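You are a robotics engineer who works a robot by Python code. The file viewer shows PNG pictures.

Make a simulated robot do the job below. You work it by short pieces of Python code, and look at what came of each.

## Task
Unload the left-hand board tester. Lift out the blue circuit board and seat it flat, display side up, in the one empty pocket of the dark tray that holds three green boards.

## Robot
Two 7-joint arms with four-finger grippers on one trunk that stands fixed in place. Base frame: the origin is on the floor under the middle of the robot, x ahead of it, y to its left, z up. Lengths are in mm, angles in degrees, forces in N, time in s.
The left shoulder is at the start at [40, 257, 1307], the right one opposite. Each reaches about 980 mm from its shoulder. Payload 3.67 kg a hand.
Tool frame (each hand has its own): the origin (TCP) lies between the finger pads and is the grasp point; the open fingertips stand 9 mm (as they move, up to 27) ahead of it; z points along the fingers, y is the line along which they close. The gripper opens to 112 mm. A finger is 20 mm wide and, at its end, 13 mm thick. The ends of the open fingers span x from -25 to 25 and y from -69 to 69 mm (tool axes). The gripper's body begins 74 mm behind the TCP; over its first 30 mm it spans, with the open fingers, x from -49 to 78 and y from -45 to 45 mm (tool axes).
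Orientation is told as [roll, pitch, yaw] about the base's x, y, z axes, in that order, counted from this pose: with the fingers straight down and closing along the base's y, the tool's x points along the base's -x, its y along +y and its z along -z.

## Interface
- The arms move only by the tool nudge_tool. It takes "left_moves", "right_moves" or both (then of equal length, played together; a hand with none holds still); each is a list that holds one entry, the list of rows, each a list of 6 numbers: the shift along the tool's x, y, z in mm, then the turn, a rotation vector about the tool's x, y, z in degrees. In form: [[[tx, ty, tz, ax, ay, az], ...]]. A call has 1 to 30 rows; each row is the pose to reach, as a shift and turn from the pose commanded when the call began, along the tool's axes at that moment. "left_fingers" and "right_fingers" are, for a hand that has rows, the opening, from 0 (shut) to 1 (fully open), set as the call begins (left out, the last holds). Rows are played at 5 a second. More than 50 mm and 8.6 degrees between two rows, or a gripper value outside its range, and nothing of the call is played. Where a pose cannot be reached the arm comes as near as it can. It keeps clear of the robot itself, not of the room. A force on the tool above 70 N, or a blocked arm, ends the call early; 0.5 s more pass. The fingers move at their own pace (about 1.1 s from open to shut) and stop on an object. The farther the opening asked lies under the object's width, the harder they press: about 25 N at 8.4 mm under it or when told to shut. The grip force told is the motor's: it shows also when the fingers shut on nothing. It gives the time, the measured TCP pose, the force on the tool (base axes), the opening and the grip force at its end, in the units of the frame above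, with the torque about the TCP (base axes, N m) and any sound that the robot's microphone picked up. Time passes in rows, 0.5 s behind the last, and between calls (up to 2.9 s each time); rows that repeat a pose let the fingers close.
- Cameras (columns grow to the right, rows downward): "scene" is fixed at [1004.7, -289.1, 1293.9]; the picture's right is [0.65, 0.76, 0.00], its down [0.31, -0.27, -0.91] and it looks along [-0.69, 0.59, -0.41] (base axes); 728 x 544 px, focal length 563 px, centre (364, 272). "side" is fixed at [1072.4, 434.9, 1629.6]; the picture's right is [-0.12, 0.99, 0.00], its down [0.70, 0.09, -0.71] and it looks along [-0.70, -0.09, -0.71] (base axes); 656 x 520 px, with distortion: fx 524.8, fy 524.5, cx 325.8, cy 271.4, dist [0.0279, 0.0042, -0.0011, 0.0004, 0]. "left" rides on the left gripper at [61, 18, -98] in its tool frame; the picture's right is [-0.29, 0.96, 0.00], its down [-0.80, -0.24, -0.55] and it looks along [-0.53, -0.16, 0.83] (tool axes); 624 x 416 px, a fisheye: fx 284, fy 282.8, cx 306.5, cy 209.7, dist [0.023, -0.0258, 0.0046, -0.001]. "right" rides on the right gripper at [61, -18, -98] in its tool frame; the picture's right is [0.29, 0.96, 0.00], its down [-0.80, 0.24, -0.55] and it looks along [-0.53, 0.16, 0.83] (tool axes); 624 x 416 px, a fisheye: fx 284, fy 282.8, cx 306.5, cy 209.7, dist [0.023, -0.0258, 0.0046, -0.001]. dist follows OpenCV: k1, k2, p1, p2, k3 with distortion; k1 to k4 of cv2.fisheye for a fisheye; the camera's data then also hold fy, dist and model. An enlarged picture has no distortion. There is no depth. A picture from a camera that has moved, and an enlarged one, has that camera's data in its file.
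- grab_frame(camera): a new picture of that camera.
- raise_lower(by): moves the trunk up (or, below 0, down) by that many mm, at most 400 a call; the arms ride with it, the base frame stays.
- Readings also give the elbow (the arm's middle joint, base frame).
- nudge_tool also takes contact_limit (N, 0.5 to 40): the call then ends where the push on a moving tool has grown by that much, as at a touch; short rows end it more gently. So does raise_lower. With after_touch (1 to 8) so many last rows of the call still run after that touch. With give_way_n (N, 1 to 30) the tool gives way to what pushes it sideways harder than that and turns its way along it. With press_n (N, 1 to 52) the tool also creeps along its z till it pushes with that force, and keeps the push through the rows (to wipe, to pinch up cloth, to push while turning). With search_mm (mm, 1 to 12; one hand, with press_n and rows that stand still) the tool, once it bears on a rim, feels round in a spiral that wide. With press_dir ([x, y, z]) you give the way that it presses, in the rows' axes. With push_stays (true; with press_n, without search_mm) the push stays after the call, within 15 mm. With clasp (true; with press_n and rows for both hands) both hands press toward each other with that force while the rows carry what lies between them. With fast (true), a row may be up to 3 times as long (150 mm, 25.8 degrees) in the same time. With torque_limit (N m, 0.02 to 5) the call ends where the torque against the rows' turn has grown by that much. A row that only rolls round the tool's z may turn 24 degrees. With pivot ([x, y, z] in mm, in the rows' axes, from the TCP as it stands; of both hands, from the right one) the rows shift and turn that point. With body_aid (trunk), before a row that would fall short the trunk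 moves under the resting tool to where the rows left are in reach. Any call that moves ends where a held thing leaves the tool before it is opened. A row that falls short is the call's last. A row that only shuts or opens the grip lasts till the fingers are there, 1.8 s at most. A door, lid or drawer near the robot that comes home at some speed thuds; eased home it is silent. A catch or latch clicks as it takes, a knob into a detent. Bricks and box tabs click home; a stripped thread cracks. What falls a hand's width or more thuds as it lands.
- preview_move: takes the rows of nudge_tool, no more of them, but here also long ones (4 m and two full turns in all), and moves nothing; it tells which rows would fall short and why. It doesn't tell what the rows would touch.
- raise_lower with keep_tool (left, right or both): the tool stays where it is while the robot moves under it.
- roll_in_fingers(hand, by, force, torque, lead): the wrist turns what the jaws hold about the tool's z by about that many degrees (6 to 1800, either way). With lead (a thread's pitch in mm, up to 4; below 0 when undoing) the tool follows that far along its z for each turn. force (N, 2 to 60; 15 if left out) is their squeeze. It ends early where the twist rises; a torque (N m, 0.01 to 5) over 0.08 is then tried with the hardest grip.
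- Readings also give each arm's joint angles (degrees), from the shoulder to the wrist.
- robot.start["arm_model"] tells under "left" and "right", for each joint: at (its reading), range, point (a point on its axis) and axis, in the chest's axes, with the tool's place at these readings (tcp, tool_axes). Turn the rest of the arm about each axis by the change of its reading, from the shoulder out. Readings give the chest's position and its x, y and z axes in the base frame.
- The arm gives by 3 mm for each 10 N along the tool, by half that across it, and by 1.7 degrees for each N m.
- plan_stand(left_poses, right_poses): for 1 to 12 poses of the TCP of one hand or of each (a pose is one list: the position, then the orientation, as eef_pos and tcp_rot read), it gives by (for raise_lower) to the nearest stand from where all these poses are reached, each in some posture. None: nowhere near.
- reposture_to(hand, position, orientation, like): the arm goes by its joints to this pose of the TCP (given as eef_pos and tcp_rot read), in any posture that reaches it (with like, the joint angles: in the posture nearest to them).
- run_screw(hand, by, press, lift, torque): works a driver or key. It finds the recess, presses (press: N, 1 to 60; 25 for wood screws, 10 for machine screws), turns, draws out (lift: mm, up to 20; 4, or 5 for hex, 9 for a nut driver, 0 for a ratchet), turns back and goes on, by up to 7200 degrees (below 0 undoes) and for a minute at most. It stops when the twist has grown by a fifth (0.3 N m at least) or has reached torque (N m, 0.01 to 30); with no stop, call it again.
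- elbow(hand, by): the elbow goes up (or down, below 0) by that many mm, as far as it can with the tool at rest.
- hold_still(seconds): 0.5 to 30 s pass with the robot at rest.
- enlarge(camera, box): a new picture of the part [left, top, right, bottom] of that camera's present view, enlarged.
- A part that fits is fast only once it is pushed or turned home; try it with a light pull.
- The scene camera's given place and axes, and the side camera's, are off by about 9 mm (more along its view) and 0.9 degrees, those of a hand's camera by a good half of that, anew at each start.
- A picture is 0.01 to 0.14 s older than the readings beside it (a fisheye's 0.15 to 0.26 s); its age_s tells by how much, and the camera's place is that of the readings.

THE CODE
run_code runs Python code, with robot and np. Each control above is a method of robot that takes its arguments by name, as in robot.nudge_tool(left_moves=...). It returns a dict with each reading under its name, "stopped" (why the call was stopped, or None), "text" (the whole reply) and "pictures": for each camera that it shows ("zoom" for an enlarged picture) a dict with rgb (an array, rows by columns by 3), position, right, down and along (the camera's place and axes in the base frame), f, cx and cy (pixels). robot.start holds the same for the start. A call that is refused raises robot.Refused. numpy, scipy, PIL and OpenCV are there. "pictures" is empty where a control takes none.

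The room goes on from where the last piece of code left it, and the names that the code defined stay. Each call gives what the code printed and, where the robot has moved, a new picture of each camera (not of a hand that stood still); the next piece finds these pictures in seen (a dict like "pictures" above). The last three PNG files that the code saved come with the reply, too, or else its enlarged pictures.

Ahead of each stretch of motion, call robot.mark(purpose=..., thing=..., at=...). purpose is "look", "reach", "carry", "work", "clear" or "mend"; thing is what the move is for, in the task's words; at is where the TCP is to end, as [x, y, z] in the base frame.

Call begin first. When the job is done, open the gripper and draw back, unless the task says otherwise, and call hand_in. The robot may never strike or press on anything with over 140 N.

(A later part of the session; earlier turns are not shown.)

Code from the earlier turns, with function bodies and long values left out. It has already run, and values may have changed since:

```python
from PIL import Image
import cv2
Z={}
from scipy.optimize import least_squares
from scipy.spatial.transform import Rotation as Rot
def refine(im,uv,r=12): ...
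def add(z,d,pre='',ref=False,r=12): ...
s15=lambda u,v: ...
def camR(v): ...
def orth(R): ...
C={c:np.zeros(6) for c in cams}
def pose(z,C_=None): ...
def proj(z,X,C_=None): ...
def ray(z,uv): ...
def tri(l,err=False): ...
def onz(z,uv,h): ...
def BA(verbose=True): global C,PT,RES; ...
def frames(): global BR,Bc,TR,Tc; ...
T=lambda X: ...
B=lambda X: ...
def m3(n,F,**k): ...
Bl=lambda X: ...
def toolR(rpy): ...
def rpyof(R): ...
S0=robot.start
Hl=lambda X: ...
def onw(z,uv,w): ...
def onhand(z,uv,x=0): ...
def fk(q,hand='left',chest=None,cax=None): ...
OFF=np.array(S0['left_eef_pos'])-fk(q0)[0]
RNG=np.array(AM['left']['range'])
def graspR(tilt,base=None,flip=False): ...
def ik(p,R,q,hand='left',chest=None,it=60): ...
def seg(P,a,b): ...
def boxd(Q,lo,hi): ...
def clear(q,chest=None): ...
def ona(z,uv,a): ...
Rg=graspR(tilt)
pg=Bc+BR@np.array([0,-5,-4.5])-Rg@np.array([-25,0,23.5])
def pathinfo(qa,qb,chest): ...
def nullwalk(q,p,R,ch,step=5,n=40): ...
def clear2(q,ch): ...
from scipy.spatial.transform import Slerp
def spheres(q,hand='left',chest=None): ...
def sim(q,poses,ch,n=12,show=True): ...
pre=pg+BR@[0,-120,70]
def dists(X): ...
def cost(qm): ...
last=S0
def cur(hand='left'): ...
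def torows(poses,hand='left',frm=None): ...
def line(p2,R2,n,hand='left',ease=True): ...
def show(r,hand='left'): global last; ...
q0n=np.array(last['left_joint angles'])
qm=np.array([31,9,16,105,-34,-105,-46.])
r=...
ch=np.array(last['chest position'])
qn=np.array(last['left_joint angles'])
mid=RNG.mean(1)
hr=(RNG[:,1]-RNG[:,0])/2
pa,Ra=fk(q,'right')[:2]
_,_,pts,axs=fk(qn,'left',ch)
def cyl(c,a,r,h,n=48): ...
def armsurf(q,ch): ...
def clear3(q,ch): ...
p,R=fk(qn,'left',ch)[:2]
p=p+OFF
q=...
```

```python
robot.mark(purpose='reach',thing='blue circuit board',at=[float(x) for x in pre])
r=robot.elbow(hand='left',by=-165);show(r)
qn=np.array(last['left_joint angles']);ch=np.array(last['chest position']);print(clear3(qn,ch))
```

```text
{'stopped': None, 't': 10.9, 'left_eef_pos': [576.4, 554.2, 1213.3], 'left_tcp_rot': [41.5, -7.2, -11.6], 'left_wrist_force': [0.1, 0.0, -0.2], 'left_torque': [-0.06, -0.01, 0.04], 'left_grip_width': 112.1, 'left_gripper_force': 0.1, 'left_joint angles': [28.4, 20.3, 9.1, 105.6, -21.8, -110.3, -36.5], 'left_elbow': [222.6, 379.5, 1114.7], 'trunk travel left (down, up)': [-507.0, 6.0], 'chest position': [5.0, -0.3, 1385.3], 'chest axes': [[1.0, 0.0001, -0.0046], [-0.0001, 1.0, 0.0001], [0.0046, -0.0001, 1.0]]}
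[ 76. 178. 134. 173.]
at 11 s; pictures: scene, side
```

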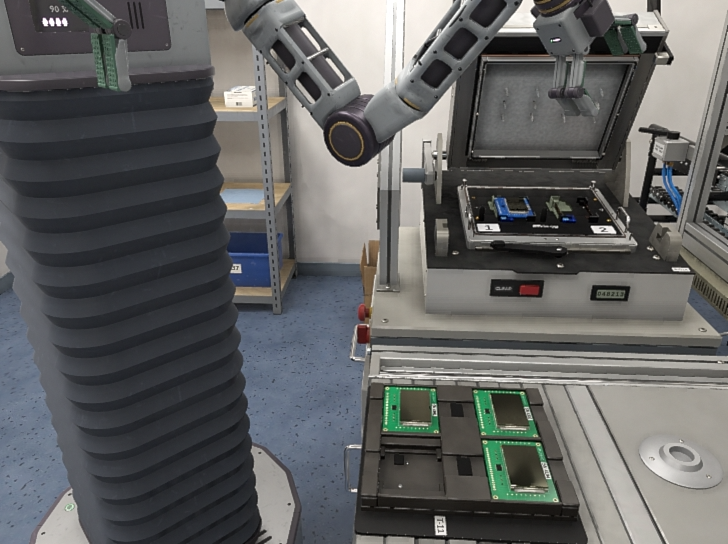

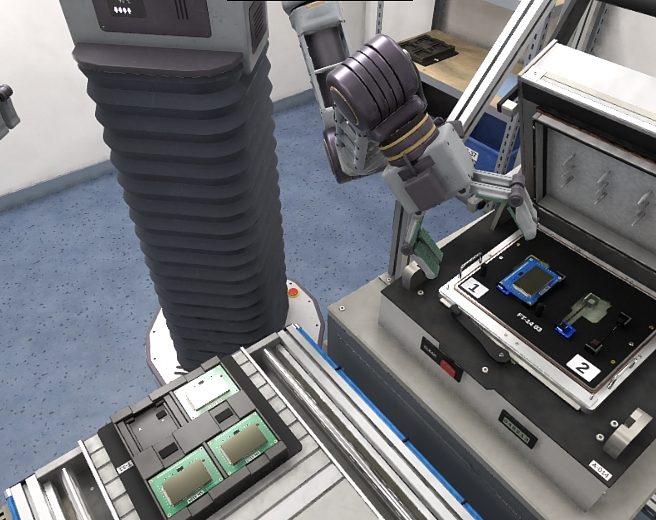

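```python
def ik(p,R,q,hand='left',chest=None,it=60,mar=1.0):
    q=np.array(q,float);lo=RNG[:,0]+mar;hi=RNG[:,1]-mar
    for _ in range(it):
        pp,RR,pts,axs=fk(q,hand,chest);e=np.r_[(p-OFF-pp)/300,Rot.from_matrix(R@RR.T).as_rotvec()]
        if np.linalg.norm(e)<1e-4: return q
        J=np.vstack([np.cross(axs,pp-pts).T/300,axs.T])
        for k in range(3):
            dq=J.T@np.linalg.solve(J@J.T+1e-5*np.eye(6),e)
            bad=((q<=lo+1e-6)&(dq<0))|((q>=hi-1e-6)&(dq>0))
            if not bad.any():break
            J[:,bad]=0
        dq*=min(1,.1/max(np.abs(dq).max(),1e-9))
        q=np.clip(q+np.degrees(dq),lo,hi)
    return None
def swivel(q,ch):
    pts=fk(q,'left',ch)[2];d=pts[5]-pts[1];d/=np.linalg.norm(d);dn=np.array([0,0,-1.]);dn-=d*(dn@d);dn/=np.linalg.norm(dn);rt=np.cross(d,[0,0,1]);rt/=np.linalg.norm(rt)
    e=pts[3]-pts[1];return round(np.degrees(np.arctan2(e@rt,e@dn)),1)
def simrows(poses,q=None,ch=None,every=1):
    q=np.array(last['left_joint angles']) if q is None else q;ch=np.array(last['chest position']) if ch is None else ch
    for i,(p,R) in enumerate(poses):
        q2=ik(p,R,q,chest=ch,it=100)
        if q2 is None:print('fail',i,p);return q
        q=q2
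        if i%every==0 or i==len(poses)-1:print(i,p.round(0),q.round(0),fk(q,'left',ch)[2][3].round(0),'sw',swivel(q,ch),clear3(q,ch),clear(q,ch).round(0))
    return q
def bez(ctrl,R2,n,tr=lambda t:t):
    p,R=cur();sl=Slerp([0,1],Rot.from_matrix([R,R2]));out=[]
    for t in np.linspace(0,1,n+1)[1:]:
        t=.5*t+.5*(3*t*t-2*t**3);P=[p]+[np.array(c,float) for c in ctrl]
        while len(P)>1:P=[a+(b-a)*t for a,b in zip(P,P[1:])]
        out.append((P[0],sl(min(1,tr(t))).as_matrix()))
    return out
print(swivel(qn,ch))
for k in(1.0,1.5,2.0):
    ps=bez([pre],Rg,14,lambda t:1-(1-min(t,1))**k);print(k,robot.preview_move(left_moves=[torows(ps)])['text'])
    q=simrows(ps,every=2);simrows([(pre+(pg-pre)*t,Rg) for t in np.linspace(0,1,8)],q,every=8)
```

```text
-13.1
1.0 every row is in reach
0 [ 570.  558. 1204.] [  27.   21.   10.  106.  -21. -111.  -38.] [ 219.  383. 1111.] sw -13.2 [ 71. 176. 128. 168.] [ 83. 166. 181.]
2 [ 550.  569. 1178.] [  25.   22.   12.  106.  -17. -113.  -43.] [ 204.  390. 1105.] sw -13.8 [ 59. 172. 109. 156.] [ 70. 154. 178.]
4 [ 525.  582. 1144.] [  23.   17.   18.  105.  -21. -114.  -55.] [ 199.  367. 1093.] sw -7.6 [ 68. 197. 103. 165.] [ 80. 164. 176.]
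6 [ 497.  598. 1106.] [  23.   13.   25.  102.  -26. -114.  -68.] [ 198.  344. 1084.] sw -1.2 [ 83. 222. 104. 166.] [ 94. 151. 139.]
8 [ 469.  613. 1069.] [  22.   10.   30.   99.  -29. -114.  -79.] [ 195.  333. 1079.] sw 2.4 [ 89. 233. 101. 160.] [100. 128. 104.]
10 [ 444.  627. 1035.] [  21.   10.   33.   95.  -31. -114.  -87.] [ 189.  332. 1076.] sw 3.4 [ 88. 236.  94. 154.] [ 97. 117.  74.]
12 [ 424.  637. 1009.] [  20.   11.   34.   92.  -32. -114.  -92.] [ 182.  337. 1074.] sw 2.9 [ 83. 234.  83. 149.] [ 86. 114.  51.]
13 [ 418.  641. 1000.] [  20.   11.   34.   91.  -33. -114.  -94.] [ 179.  339. 1074.] sw 2.5 [ 80. 233.  78. 148.] [ 82. 113.  43.]
0 [ 418.  641. 1000.] [  20.   11.   34.   91.  -33. -114.  -94.] [ 179.  339. 1074.] sw 2.5 [ 80. 233.  78. 148.] [ 82. 113.  43.]
7 [327. 731. 946.] [  11.   15.   46.   87.  -26. -104.  -99.] [ 127.  369. 1064.] sw -2.7 [ 60. 234.  11.  76.] [ 12.  18. -27.]
1.5 every row is in reach
0 [ 570.  558. 1204.] [  28.   21.   10.  105.  -20. -112.  -39.] [ 221.  384. 1113.] sw -13.2 [ 72. 174. 130. 167.] [ 84. 165. 181.]
2 [ 550.  569. 1178.] [  28.   17.   15.  104.  -23. -114.  -51.] [ 223.  364. 1105.] sw -7.3 [ 84. 193. 129. 176.] [ 94. 174. 185.]
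4 [ 525.  582. 1144.] [  29.    9.   24.  101.  -32. -114.  -69.] [ 235.  323. 1100.] sw 4.0 [116. 231. 144. 195.] [126. 183. 180.]
6 [ 497.  598. 1106.] [  30.    6.   30.   98.  -38. -114.  -82.] [ 238.  305. 1099.] sw 10.4 [132. 248. 149. 193.] [140. 155. 144.]
8 [ 469.  613. 1069.] [  29.    6.   34.   95.  -40. -114.  -91.] [ 230.  306. 1094.] sw 11.6 [126. 249. 137. 182.] [134. 133. 111.]
10 [ 444.  627. 1035.] [  26.    7.   36.   92.  -40. -114.  -95.] [ 214.  314. 1085.] sw 9.9 [110. 245. 118. 167.] [120. 121.  79.]
12 [ 424.  637. 1009.] [  23.    8.   37.   91.  -39. -113.  -97.] [ 200.  319. 1078.] sw 8.6 [101. 245. 101. 158.] [105. 116.  53.]
13 [ 418.  641. 1000.] [  22.    8.   38.   91.  -38. -112.  -97.] [ 194.  319. 1076.] sw 8.3 [ 99. 247.  96. 155.] [100. 113.  43.]
0 [ 418.  641. 1000.] [  22.    8.   38.   91.  -38. -112.  -97.] [ 194.  319. 1076.] sw 8.3 [ 99. 247.  96. 155.] [100. 113.  43.]
7 [327. 731. 946.] [  15.   12.   49.   87.  -31. -102. -103.] [ 145.  353. 1064.] sw 3.2 [ 68. 242.  26.  80.] [ 25.  18. -27.]
2.0 every row is in reach
0 [ 570.  558. 1204.] [  28.   21.   10.  105.  -20. -113.  -40.] [ 223.  385. 1114.] sw -13.2 [ 73. 173. 132. 166.] [ 85. 165. 181.]
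2 [ 550.  569. 1178.] [  31.   12.   19.  102.  -29. -114.  -59.] [ 242.  337. 1109.] sw -0.2 [112. 217. 152. 198.] [122. 196. 195.]
4 [ 525.  582. 1144.] [  34.    5.   28.   98.  -40. -114.  -78.] [ 258.  299. 1113.] sw 11.2 [151. 249. 174. 214.] [157. 185. 183.]
6 [ 497.  598. 1106.] [  34.    3.   33.   95.  -45. -114.  -90.] [ 260.  290. 1112.] sw 16.1 [160. 258. 174. 208.] [165. 159. 149.]
8 [ 469.  613. 1069.] [  32.    4.   36.   92.  -46. -114.  -96.] [ 246.  297. 1103.] sw 15.6 [144. 254. 154. 191.] [150. 136. 114.]
10 [ 444.  627. 1035.] [  28.    5.   38.   91.  -45. -113.  -99.] [ 227.  303. 1091.] sw 14.1 [127. 253. 134. 174.] [135. 123.  81.]
12 [ 424.  637. 1009.] [  25.    5.   40.   90.  -43. -111. -100.] [ 212.  304. 1082.] sw 13.3 [117. 256. 117. 163.] [120. 116.  53.]
13 [ 418.  641. 1000.] [  25.    5.   41.   91.  -43. -110. -100.] [ 207.  304. 1079.] sw 13.0 [115. 258. 112. 159.] [115. 113.  43.]
0 [ 418.  641. 1000.] [  25.    5.   41.   91.  -43. -110. -100.] [ 207.  304. 1079.] sw 13.0 [115. 258. 112. 159.] [115. 113.  43.]
7 [327. 731. 946.] [  17.   10.   52.   87.  -35. -100. -105.] [ 160.  341. 1066.] sw 8.0 [ 77. 247.  38.  84.] [ 37.  18. -27.]
at 11 s; pictures: scene, side
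```

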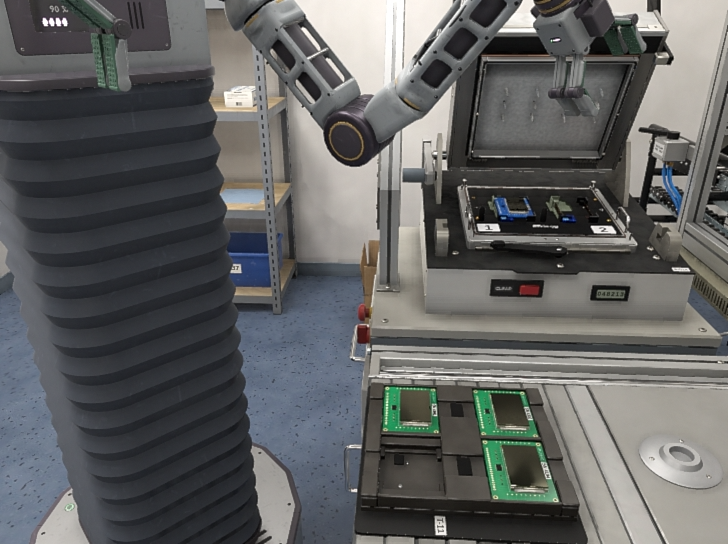

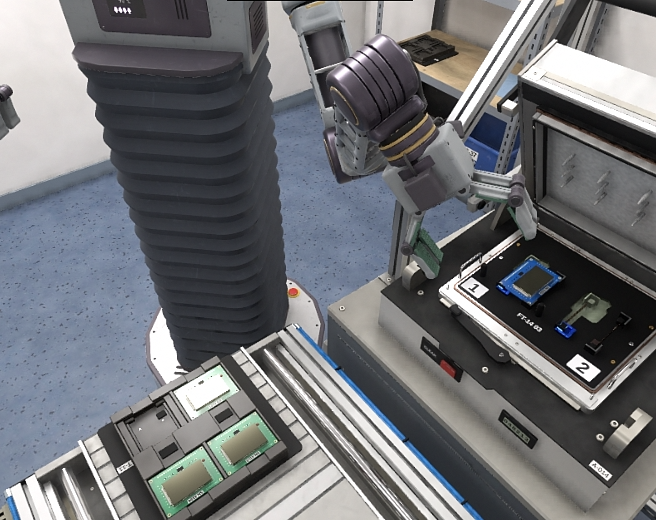

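```python
ps=bez([pre],Rg,16,lambda t:1-(1-min(t,1))**3.0)
part=ps[:7]
rows=torows(part);print(np.linalg.norm(np.diff(np.vstack([np.zeros(6),rows])[:,3:],axis=0),axis=1))
pv=robot.preview_move(left_moves=[rows])['text'];print(pv)
q=simrows(ps,every=3);simrows([(pre+(pg-pre)*t,Rg) for t in np.linspace(0,1,8)],q,every=8)
if pv.startswith('every'):
    robot.mark(purpose='reach',thing='blue circuit board',at=[float(x) for x in pre])
    r=robot.nudge_tool(left_moves=[rows],left_fingers=84/112);show(r)
    qn=np.array(last['left_joint angles']);ch=np.array(last['chest position']);print(clear3(qn,ch),swivel(qn,ch),part[-1][0],rpyof(part[-1][1]))
```

```text
[6.23 7.3  7.73 7.61 7.05 6.16 5.09]
every row is in reach
0 [ 571.  557. 1205.] [  29.   21.   10.  104.  -19. -113.  -41.] [ 226.  386. 1117.] sw -13.3 [ 76. 171. 135. 166.] [ 87. 164. 181.]
3 [ 544.  572. 1170.] [  38.    4.   26.   97.  -42. -114.  -76.] [ 276.  293. 1127.] sw 12.6 [169. 252. 197. 231.] [175. 206. 212.]
6 [ 509.  591. 1123.] [  40.    0.   35.   91.  -52. -114.  -94.] [ 285.  275. 1134.] sw 21.6 [195. 267. 208. 230.] [196. 176. 170.]
9 [ 472.  611. 1073.] [  35.    2.   39.   90.  -52. -113. -101.] [ 264.  285. 1115.] sw 20.4 [168. 262. 176. 204.] [172. 142. 122.]
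12 [ 440.  629. 1029.] [  31.    2.   42.   90.  -50. -110. -103.] [ 239.  287. 1097.] sw 19.3 [147. 265. 151. 179.] [151. 122.  76.]
15 [ 418.  641. 1000.] [  27.    2.   44.   91.  -48. -107. -103.] [ 222.  286. 1086.] sw 18.7 [136. 271. 133. 164.] [134. 113.  43.]
0 [ 418.  641. 1000.] [  27.    2.   44.   91.  -48. -107. -103.] [ 222.  286. 1086.] sw 18.7 [136. 271. 133. 164.] [134. 113.  43.]
7 [327. 731. 946.] [  21.    8.   55.   87.  -40.  -98. -108.] [ 178.  327. 1070.] sw 13.7 [ 89. 253.  54.  87.] [ 53.  18. -27.]
{'stopped': None, 't': 13.2, 'left_eef_pos': [509.3, 591.6, 1120.9], 'left_tcp_rot': [10.3, 23.0, -35.8], 'left_wrist_force': [-0.2, -0.1, -0.7], 'left_torque': [-0.01, -0.01, 0.01], 'left_grip_width': 83.6, 'left_gripper_force': 0.0, 'left_joint angles': [38.3, 2.4, 33.2, 91.3, -49.3, -115.4, -92.5], 'left_elbow': [280.4, 289.1, 1129.6], "left joints allow a turn about the tool's z of": [80.0, -270.0], 'trunk travel left (down, up)': [-507.0, 6.0], 'chest position': [5.0, 0.2, 1385.4], 'chest axes': [[1.0, 0.0, -0.0046], [0.0, 1.0, -0.0003], [0.0046, 0.0003, 1.0]]}
[179. 258. 195. 223.] 18.3 [ 509.33  590.89 1123.09] [ 10.1   22.92 -36.  ]
at 13 s; pictures: scene, left, side
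```

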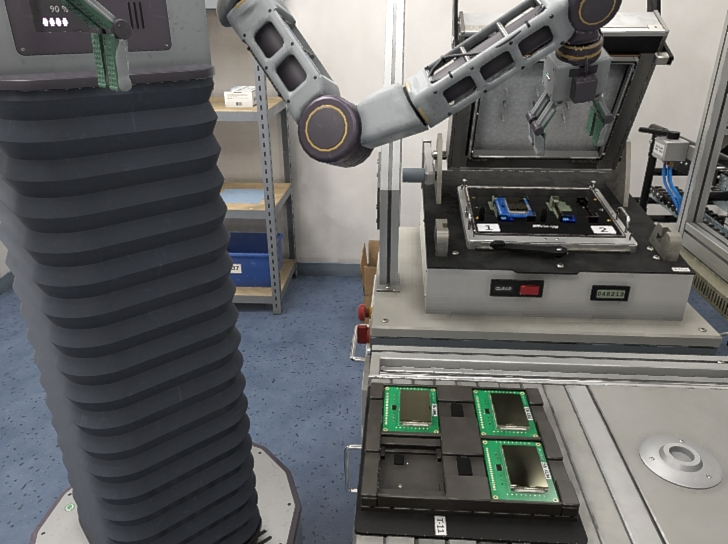

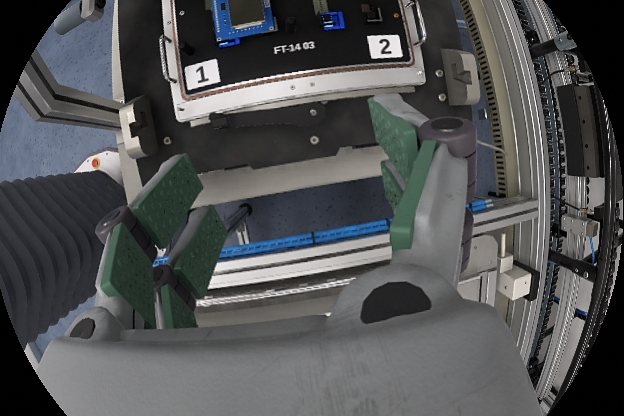

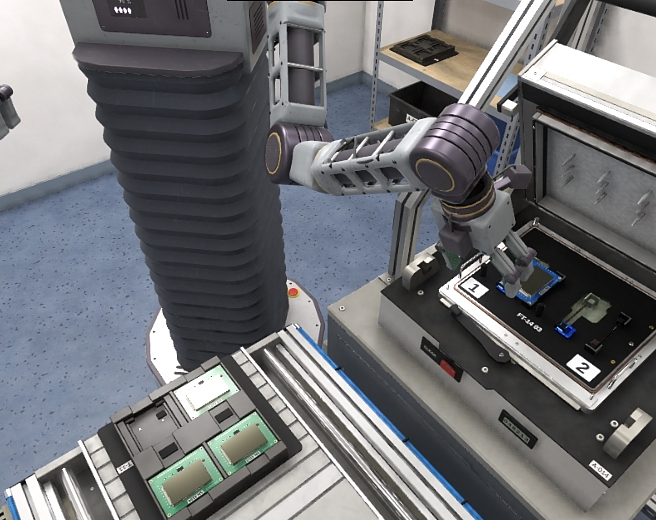

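```python
hov=pg-Rg[:,2]*28
ps=bez([pg+BR@[10,-140,100],pg+BR@[0,-45,70],hov],Rg,14,lambda t:1-(1-min(t,1))**3.0)
q=simrows(ps,every=2)
for p,R in ps[5:]:print(B(p+R@[-25,55,20]),clear2(ik(p,R,q,chest=ch),ch))
rows=torows(ps);pv=robot.preview_move(left_moves=[rows])['text'];print(pv)
if pv.startswith('every') and clear3(q,ch).min()>35:
    robot.mark(purpose='reach',thing='blue circuit board',at=[float(x) for x in pg])
    r=robot.nudge_tool(left_moves=[rows]);show(r)
    qn=np.array(last['left_joint angles']);ch=np.array(last['chest position']);print(clear3(qn,ch),swivel(qn,ch),hov,rpyof(Rg))
    Z['scene_h']=robot.enlarge(camera='scene',box=[455,145,585,242])['pictures']['zoom']
    Z['side_h']=robot.enlarge(camera='side',box=[470,205,610,315])['pictures']['zoom']
    Z['left_h']=robot.enlarge(camera='left',box=[130,20,430,320])['pictures']['zoom']
    Hh=cur()
```

```text
0 [ 501.  597. 1109.] [  38.    1.   35.   91.  -51. -114.  -95.] [ 276.  281. 1126.] sw 20.1 [182. 263. 194. 220.] [184. 166. 155.]
2 [ 475.  613. 1080.] [  34.    2.   38.   92.  -49. -113.  -98.] [ 259.  288. 1112.] sw 19.0 [162. 260. 171. 198.] [166. 139. 125.]
4 [ 442.  636. 1050.] [  31.    4.   41.   92.  -48. -111. -101.] [ 239.  297. 1098.] sw 17.5 [139. 255. 146. 170.] [146. 109.  93.]
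6 [ 408.  661. 1025.] [  27.    5.   44.   92.  -45. -109. -104.] [ 219.  307. 1087.] sw 15.8 [118. 252. 119. 139.] [121.  82.  64.]
8 [ 377.  686. 1005.] [  24.    6.   47.   92.  -43. -107. -106.] [ 202.  316. 1079.] sw 14.3 [103. 250.  95. 112.] [99. 54. 40.]
10 [354. 705. 989.] [  22.    7.   50.   91.  -41. -105. -108.] [ 190.  324. 1075.] sw 13.1 [ 93. 248.  77.  94.] [79. 33. 20.]
12 [340. 718. 976.] [  21.    8.   52.   90.  -40. -103. -108.] [ 182.  329. 1072.] sw 12.4 [ 88. 248.  65.  85.] [65. 22.  5.]
13 [336. 722. 971.] [  21.    8.   52.   90.  -40. -102. -108.] [ 180.  330. 1071.] sw 12.2 [ 86. 248.  61.  83.] [61. 19. -1.]
[  66.47 -120.88  107.86] [133.54 154.01  95.8 ]
[  63.16 -101.69   92.49] [120.76 138.14  82.41]
[ 60.44 -83.05  78.77] [109.14 121.47  69.01]
[ 58.34 -65.8   66.6 ] [ 98.94 103.77  54.22]
[ 56.83 -50.61  55.78] [88.64 88.79 42.33]
[ 55.85 -37.93  46.19] [78.98 76.98 33.23]
[ 55.3  -27.97  37.78] [71.2  68.48 26.33]
[ 55.06 -20.67  30.67] [65.23 63.02 21.56]
[ 55.   -15.77  25.1 ] [61.   59.97 18.61]
every row is in reach
{'stopped': None, 't': 16.6, 'left_eef_pos': [335.7, 724.8, 971.1], 'left_tcp_rot': [-0.2, 27.7, -45.2], 'left_wrist_force': [-0.1, -0.4, -0.4], 'left_torque': [0.0, 0.05, -0.02], 'left_grip_width': 83.6, 'left_gripper_force': 0.0, 'left_joint angles': [31.3, 1.8, 62.6, 89.8, -53.1, -93.7, -116.0], 'left_elbow': [233.7, 296.9, 1096.1], "left joints allow a turn about the tool's z of": [130.0, -290.0], 'trunk travel left (down, up)': [-507.0, 6.0], 'chest position': [6.5, -0.2, 1385.8], 'chest axes': [[1.0, 0.0, -0.004], [0.0, 1.0, -0.0006], [0.004, 0.0006, 1.0]]}
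[136. 267. 114.  90.] 28.9 [335.79 722.29 970.74] [ -0.13  27.53 -44.9 ]
at 17 s; pictures: scene, left, side, 051_zoom.png, 052_zoom.png, 053_zoom.png
```

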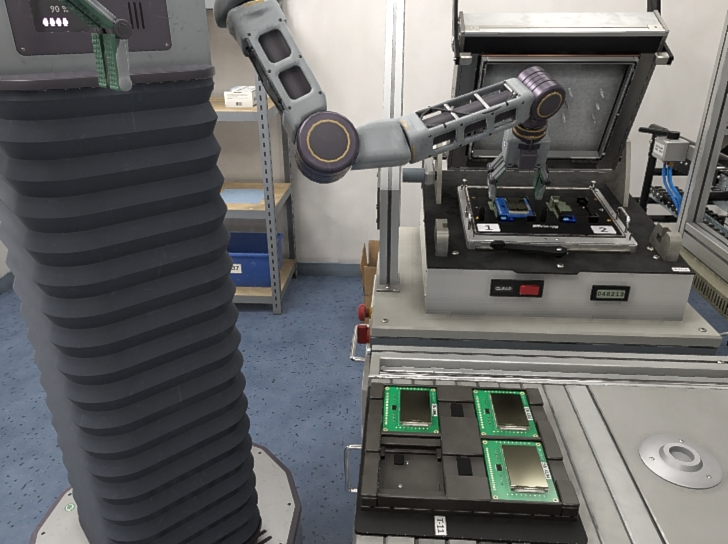

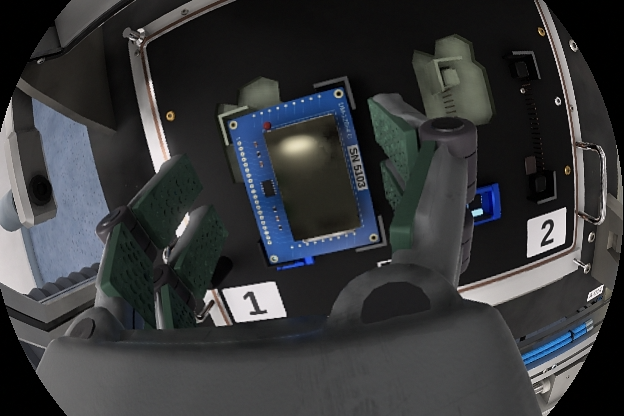

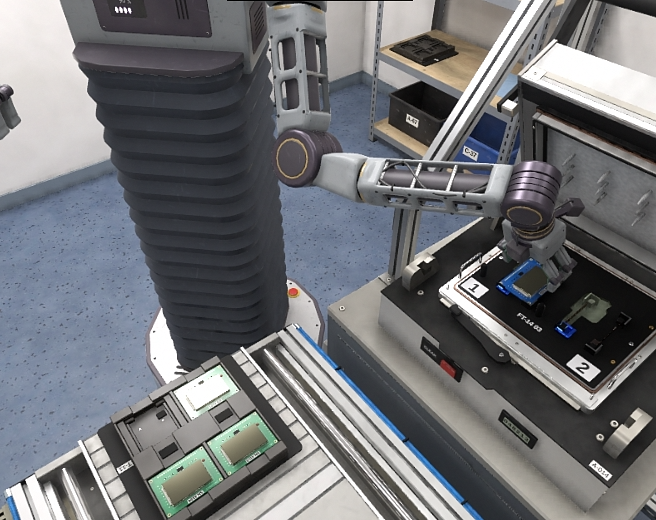

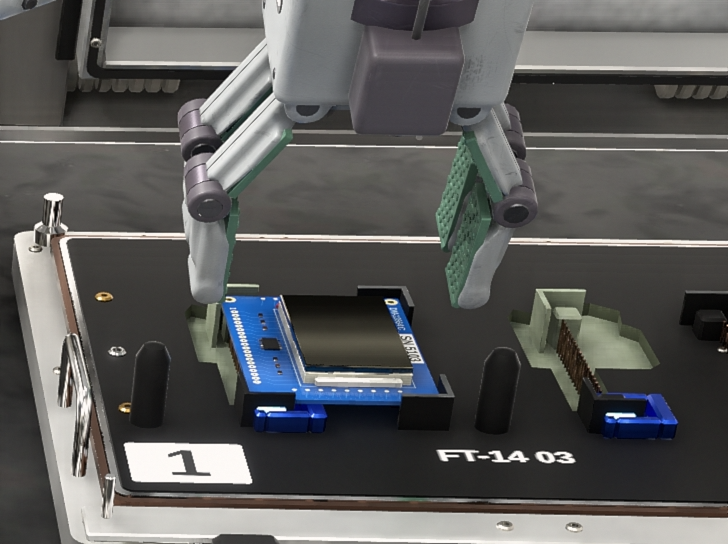

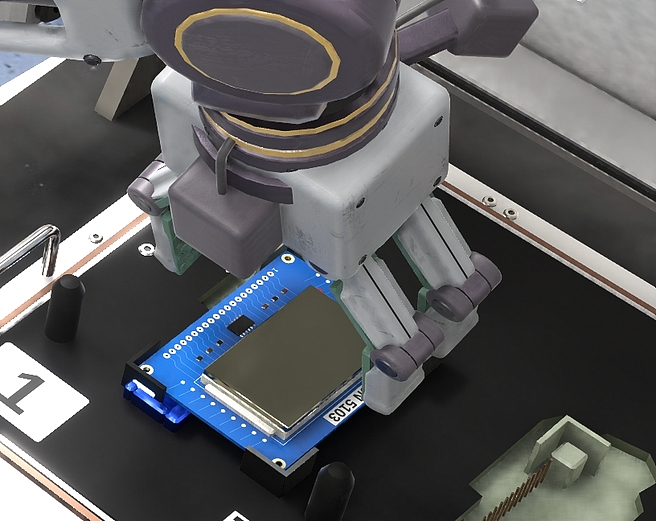

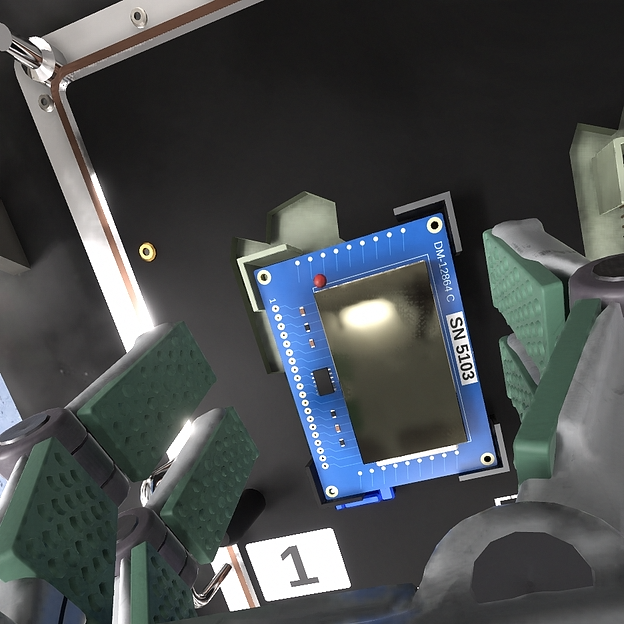

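```python
def pnp(z,d,name):
    # free pose for this one picture, kept under its own camera name
    k=name+'_'+z.split('_')[1];Z[k]=Z[z]
    X=np.array([x for x,uv in d]);U=np.array([uv for x,uv in d],float)
    def f(c): return (proj(k,X,{name:c})-U).ravel()
    s=least_squares(f,C['left'].copy());C[name]=s.x;print(name,s.x,'rms',np.sqrt(np.mean(s.fun**2)));return k
im=Z['left_h']['rgb']
d=[(PT['bP'],refine(im,(264,277),14)),(PT['bR'],refine(im,(434,225),14)),(PT['bQ'],refine(im,(332,492),14)),(PT['bS'],refine(im,(488,459),14)),(PT['gold1'],(147,251))]
kh=pnp('left_h',d,'lh')
m3('front tip R',B,scene_h=(452,306),side_h=(366,403),lh_h=(522,420))
m3('front tip L',B,scene_h=(224,301),side_h=(181,275),lh_h=(258,449))
m3('rear finger front tip R',B,scene_h=(442,248),lh_h=(489,308))
m3('knuckle R',B,scene_h=(516,213),side_h=(384,367))
m3('knuckle L',B,scene_h=(211,206),side_h=(141,200))
p,R=Hh
for n,v in dict(tipR=(-25,41.8,20.1),tipL=(-25,-41.8,20.1),rearR=(5,41.8,20.1),knR=(-25.9,55.5,-29.4),knL=(-25.9,-55.5,-29.4)).items():print(n,B(p+R@np.array(v)))
Z['scene_h2']=robot.enlarge(camera='scene',box=[480,165,560,225])['pictures']['zoom']
for z,box in(('scene_h',(170,180,550,440)),('side_h',(110,170,510,440)),('left_h',(120,200,600,540))):
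    Image.fromarray((255*(Z[z]['rgb']/255.)**.7).astype(np.uint8)).crop(box).resize(((box[2]-box[0])*3,(box[3]-box[1])*3),Image.LANCZOS).save(z+'.png')
```

```text
lh [ 7.59  5.85  5.12 -0.36 -0.53 -1.03] rms 0.30215196121961657
front tip R [ 42.88 -20.3   28.58] [378.66 740.06 944.22] [3.32, 3.04, 2.15]
front tip L [-44.04 -13.67  24.53] [312.33 683.43 941.26] [0.36, 0.36, 0.17]
rear finger front tip R [40.36 13.15 36.73] [354.15 760.92 956.68] [0.56, 0.56]
knuckle R [ 53.75 -33.9   71.04] [399.89 734.4  984.51] [0.08, 0.08]
knuckle L [-56.92 -32.87  71.72] [321.2  656.58 985.54] [0.37, 0.37]
tipR [ 43.42 -13.99  25.06]
tipL [-40.18 -13.59  25.09]
rearR [43.56 14.17 35.4 ]
knR [ 57.05 -31.97  71.21]
knL [-53.95 -31.44  71.25]
at 17 s; pictures: scene_h.png, side_h.png, left_h.png
```

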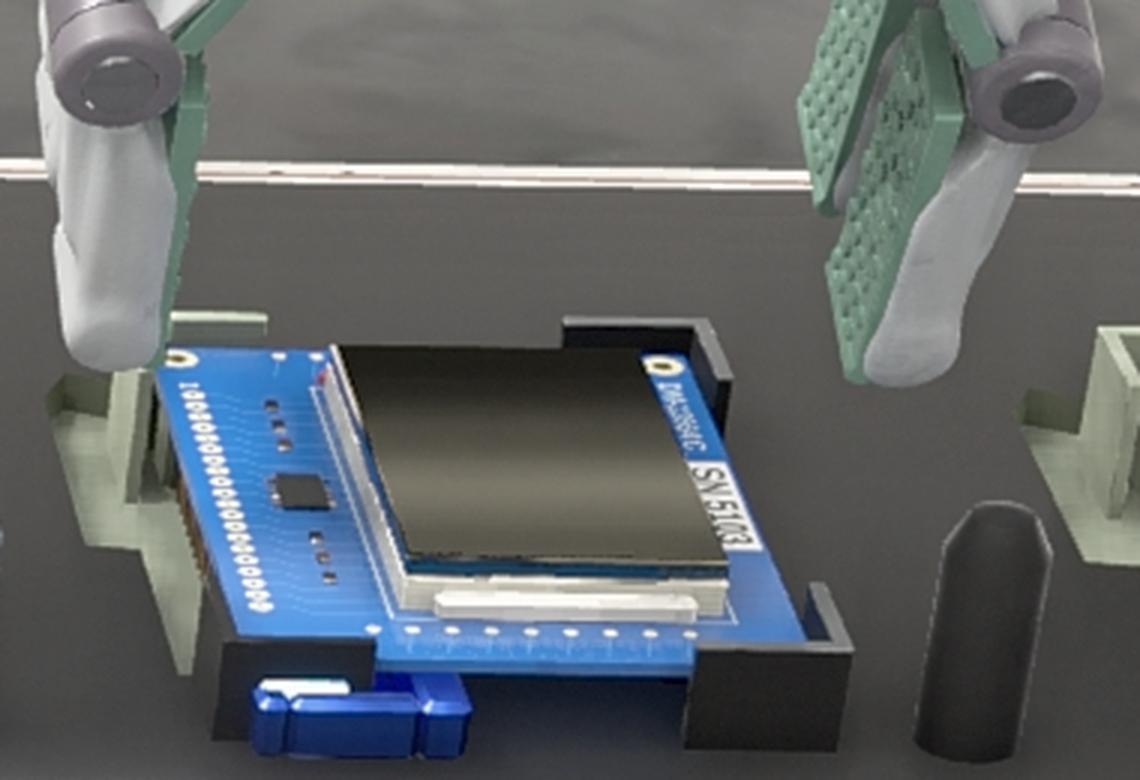

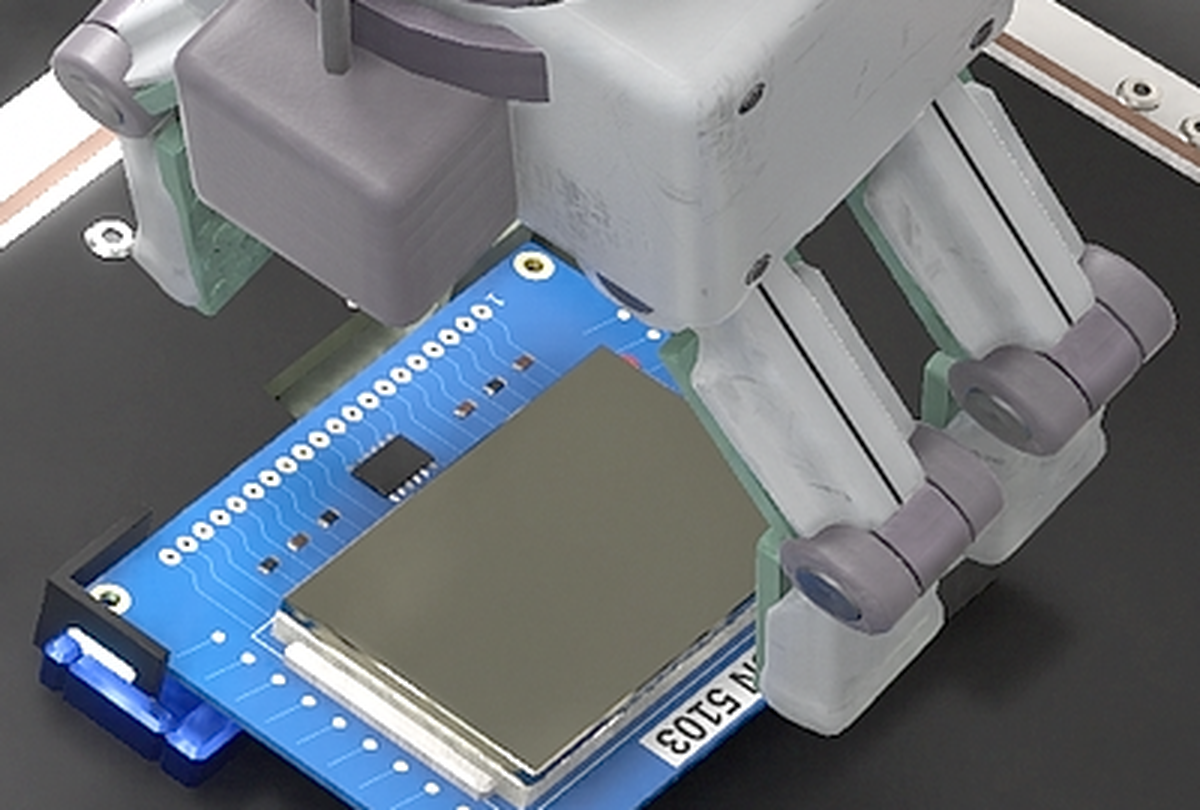

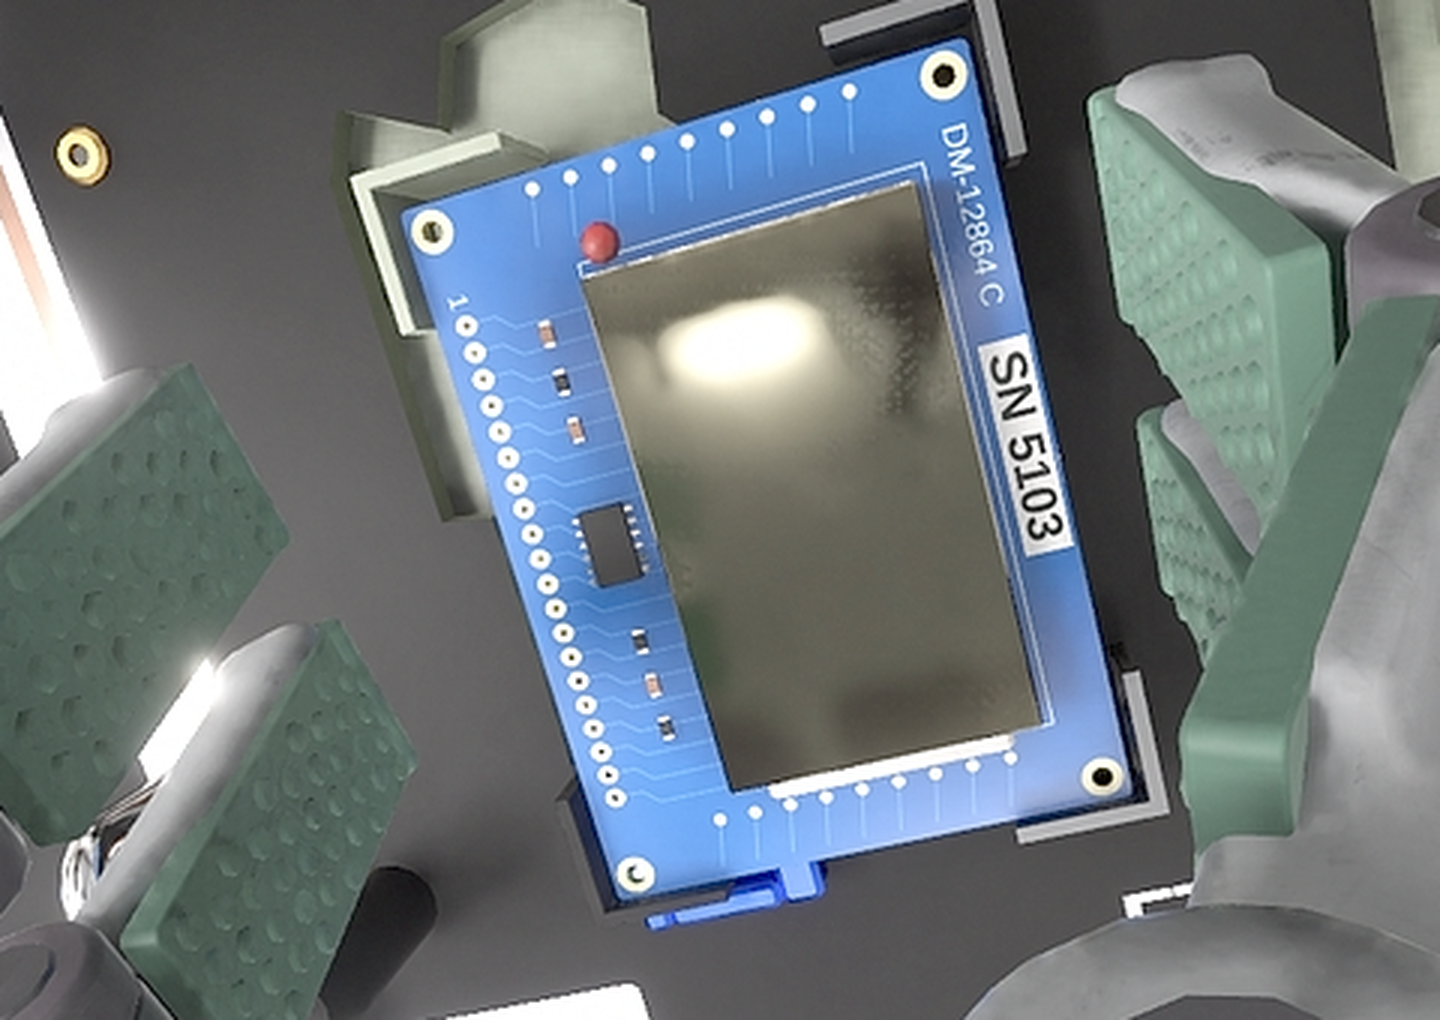

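```python
def rel(dp,drot,n,F,about=None,**k):
    p,R=cur();dR=Rot.from_rotvec(np.radians(F@np.array(drot,float))).as_matrix()
    c=p if about is None else about
    p2=c+dR@(p-c)+F@np.array(dp,float)
    r=robot.nudge_tool(left_moves=[torows(line(p2,dR@R,n))],**k);show(r)
    print('moved',(cur()[0]-p)@F,'asked',(p2-p)@F,'turn',np.degrees(Rot.from_matrix(cur()[1]@R.T).as_rotvec())@F);return r
d=np.array([1.6,8.1,-25.7])
robot.mark(purpose='reach',thing='blue circuit board',at=[float(x) for x in cur()[0]+BR@d])
r=rel(d,[0,-.15,.4],5,BR,contact_limit=8)
Z['scene_g']=robot.enlarge(camera='scene',box=[460,155,580,245])['pictures']['zoom']
Z['side_g']=robot.enlarge(camera='side',box=[480,225,590,312])['pictures']['zoom']
Z['left_g']=robot.enlarge(camera='left',box=[150,40,430,320])['pictures']['zoom']
```

```text
{'stopped': None, 't': 18.3, 'left_eef_pos': [329.4, 735.4, 946.7], 'left_tcp_rot': [-0.3, 27.7, -44.7], 'left_wrist_force': [-0.1, -0.8, 0.1], 'left_torque': [-0.02, -0.01, -0.02], 'left_grip_width': 83.6, 'left_gripper_force': 0.0, 'left_joint angles': [30.9, 2.6, 64.6, 86.3, -52.6, -90.6, -114.6], 'left_elbow': [229.8, 302.3, 1093.4], "left joints allow a turn about the tool's z of": [130.0, -290.0], 'trunk travel left (down, up)': [-507.0, 6.0], 'chest position': [6.4, 0.1, 1385.9], 'chest axes': [[1.0, 0.0, -0.004], [0.0, 1.0, -0.0008], [0.004, 0.0008, 1.0]]}
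moved [  3.12   8.64 -25.75] asked [  1.6   8.1 -25.7] turn [-0.    0.16  0.53]
at 18 s; pictures: scene, left, side, 057_zoom.png, 058_zoom.png, 059_zoom.png
```

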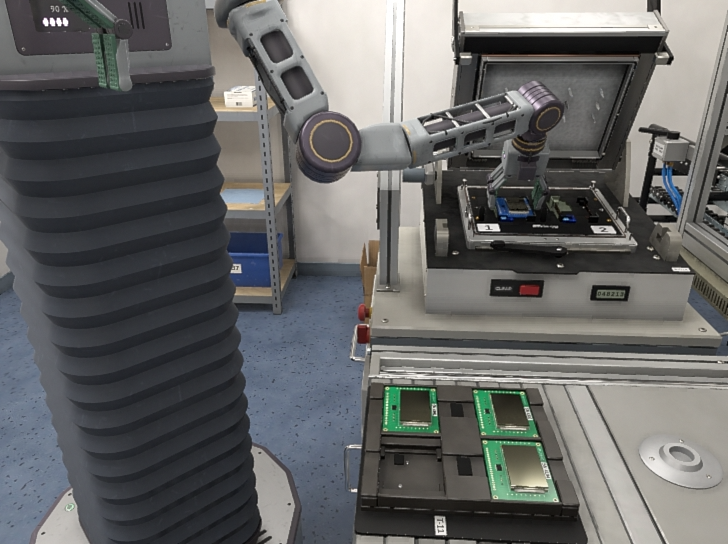

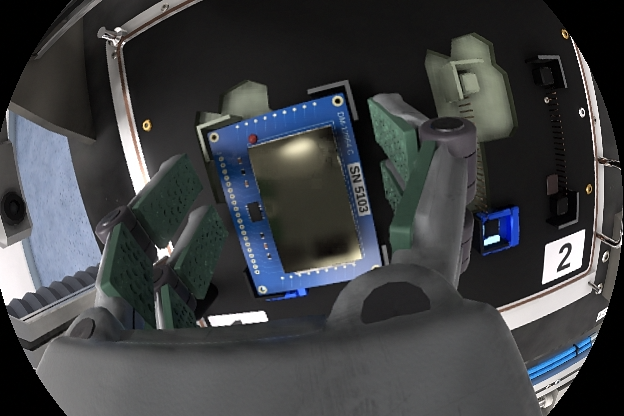

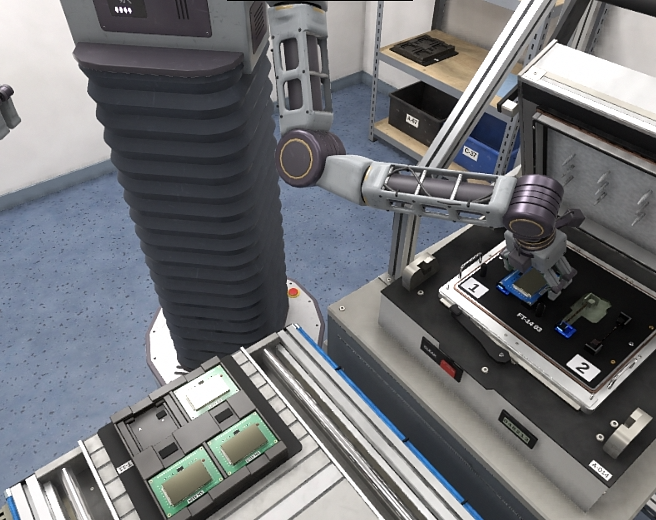

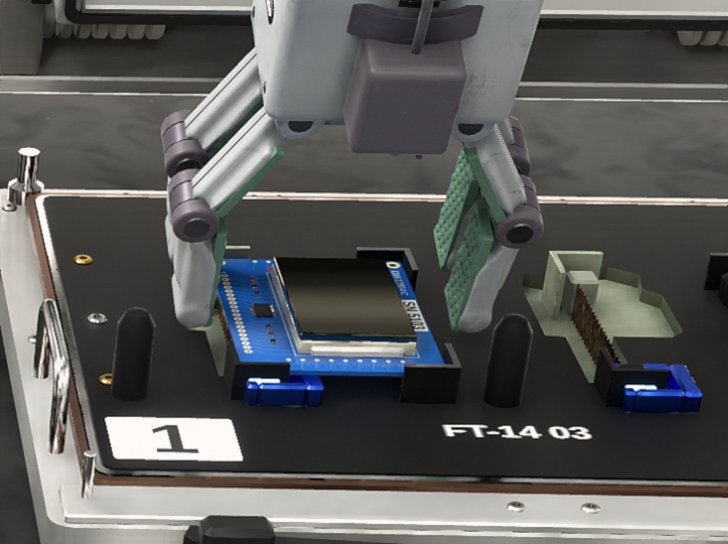

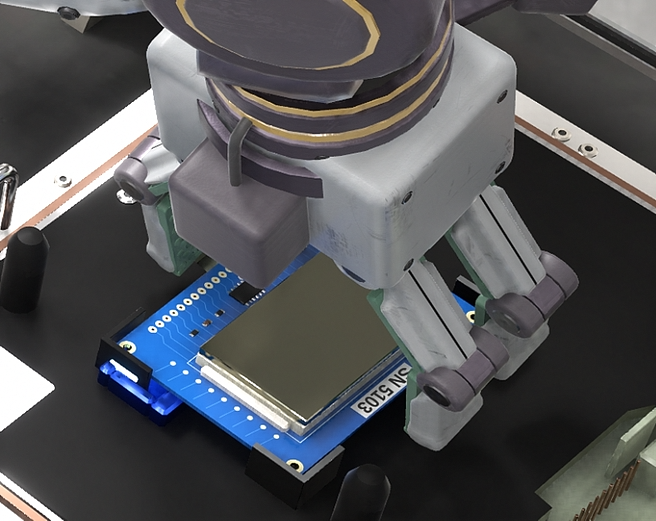

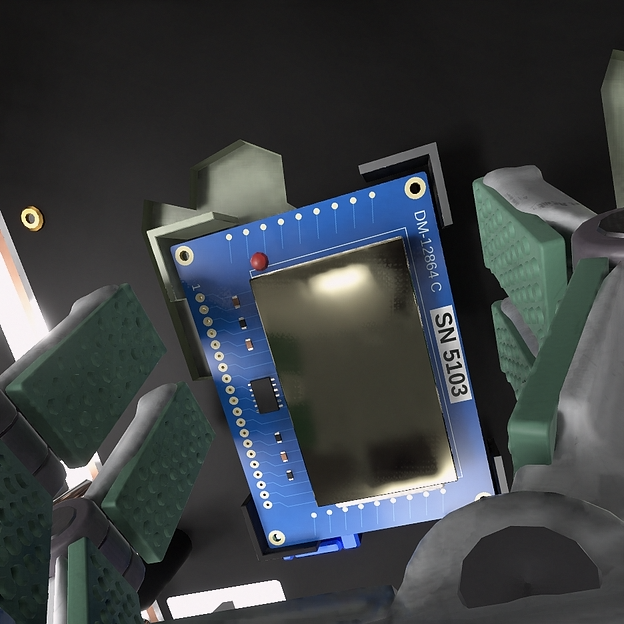

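```python
im=Z['left_g']['rgb']
d=[(PT['bP'],refine(im,(184,256),18)),(PT['bR'],refine(im,(415,188),18)),(PT['bQ'],refine(im,(277,538),18)),(PT['gold1'],(32,217)),(PT['bS'],(484,500))]
pnp('left_g',d,'lg')
m3('front tip L',B,scene_g=(210,322),side_g=(178,277),lg_g=(214,430))
m3('front tip R',B,scene_g=(452,329),side_g=(406,431))
m3('knuckle R',B,scene_g=(519,235),side_g=(435,394))
m3('knuckle L',B,scene_g=(196,229),side_g=(130,188))
```

```text
lg [ 7.59  6.58  5.13 -0.5  -0.68 -1.09] rms 0.5111590958974335
front tip L [-41.17  -6.85  -1.7 ] [307.09 692.62 916.14] [0.9, 0.97, 0.41]
front tip R [44.52 -6.48 -2.09] [367.21 753.68 915.63] [0.37, 0.37]
knuckle R [ 56.88 -24.87  43.  ] [393.11 745.49 957.89] [0.06, 0.06]
knuckle L [-53.91 -25.73  43.67] [315.65 666.26 958.67] [0.32, 0.32]
at 18 s; pictures: none, as the robot has not moved
```

```python
d=np.array([-1.2,0,.3])
robot.mark(purpose='reach',thing='blue circuit board',at=[float(x) for x in cur()[0]+BR@d])
p,R=cur();row=torows([(p+BR@d,R)])[0]
r=robot.nudge_tool(left_moves=[[row]*3],left_fingers=62/112);show(r);print((cur()[0]-p)@BR)
Z['scene_c']=robot.enlarge(camera='scene',box=[460,155,580,245])['pictures']['zoom']
Z['side_c']=robot.enlarge(camera='side',box=[480,225,590,312])['pictures']['zoom']
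Z['left_c']=robot.enlarge(camera='left',box=[150,40,430,320])['pictures']['zoom']
Hc=cur()
```

```text
{'stopped': None, 't': 19.7, 'left_eef_pos': [329.4, 733.8, 947.3], 'left_tcp_rot': [-0.1, 27.8, -44.6], 'left_wrist_force': [-0.4, 1.0, 1.1], 'left_mean force': [-0.62, 0.19, 0.11], 'left_torque': [-0.02, 0.03, -0.04], 'left_grip_width': 70.1, 'left_gripper_force': 22.3, 'left_joint angles': [30.7, 2.3, 64.5, 86.9, -52.7, -90.6, -114.6], 'left_elbow': [229.7, 300.5, 1094.0], "left joints allow a turn about the tool's z of": [130.0, -290.0], 'trunk travel left (down, up)': [-507.0, 6.0], 'chest position': [6.4, 0.2, 1385.9], 'chest axes': [[1.0, 0.0, -0.004], [0.0, 1.0, -0.0008], [0.004, 0.0008, 1.0]]}
[-1.14 -1.04  0.74]
at 20 s; pictures: scene, left, side, 062_zoom.png, 063_zoom.png, 064_zoom.png
```

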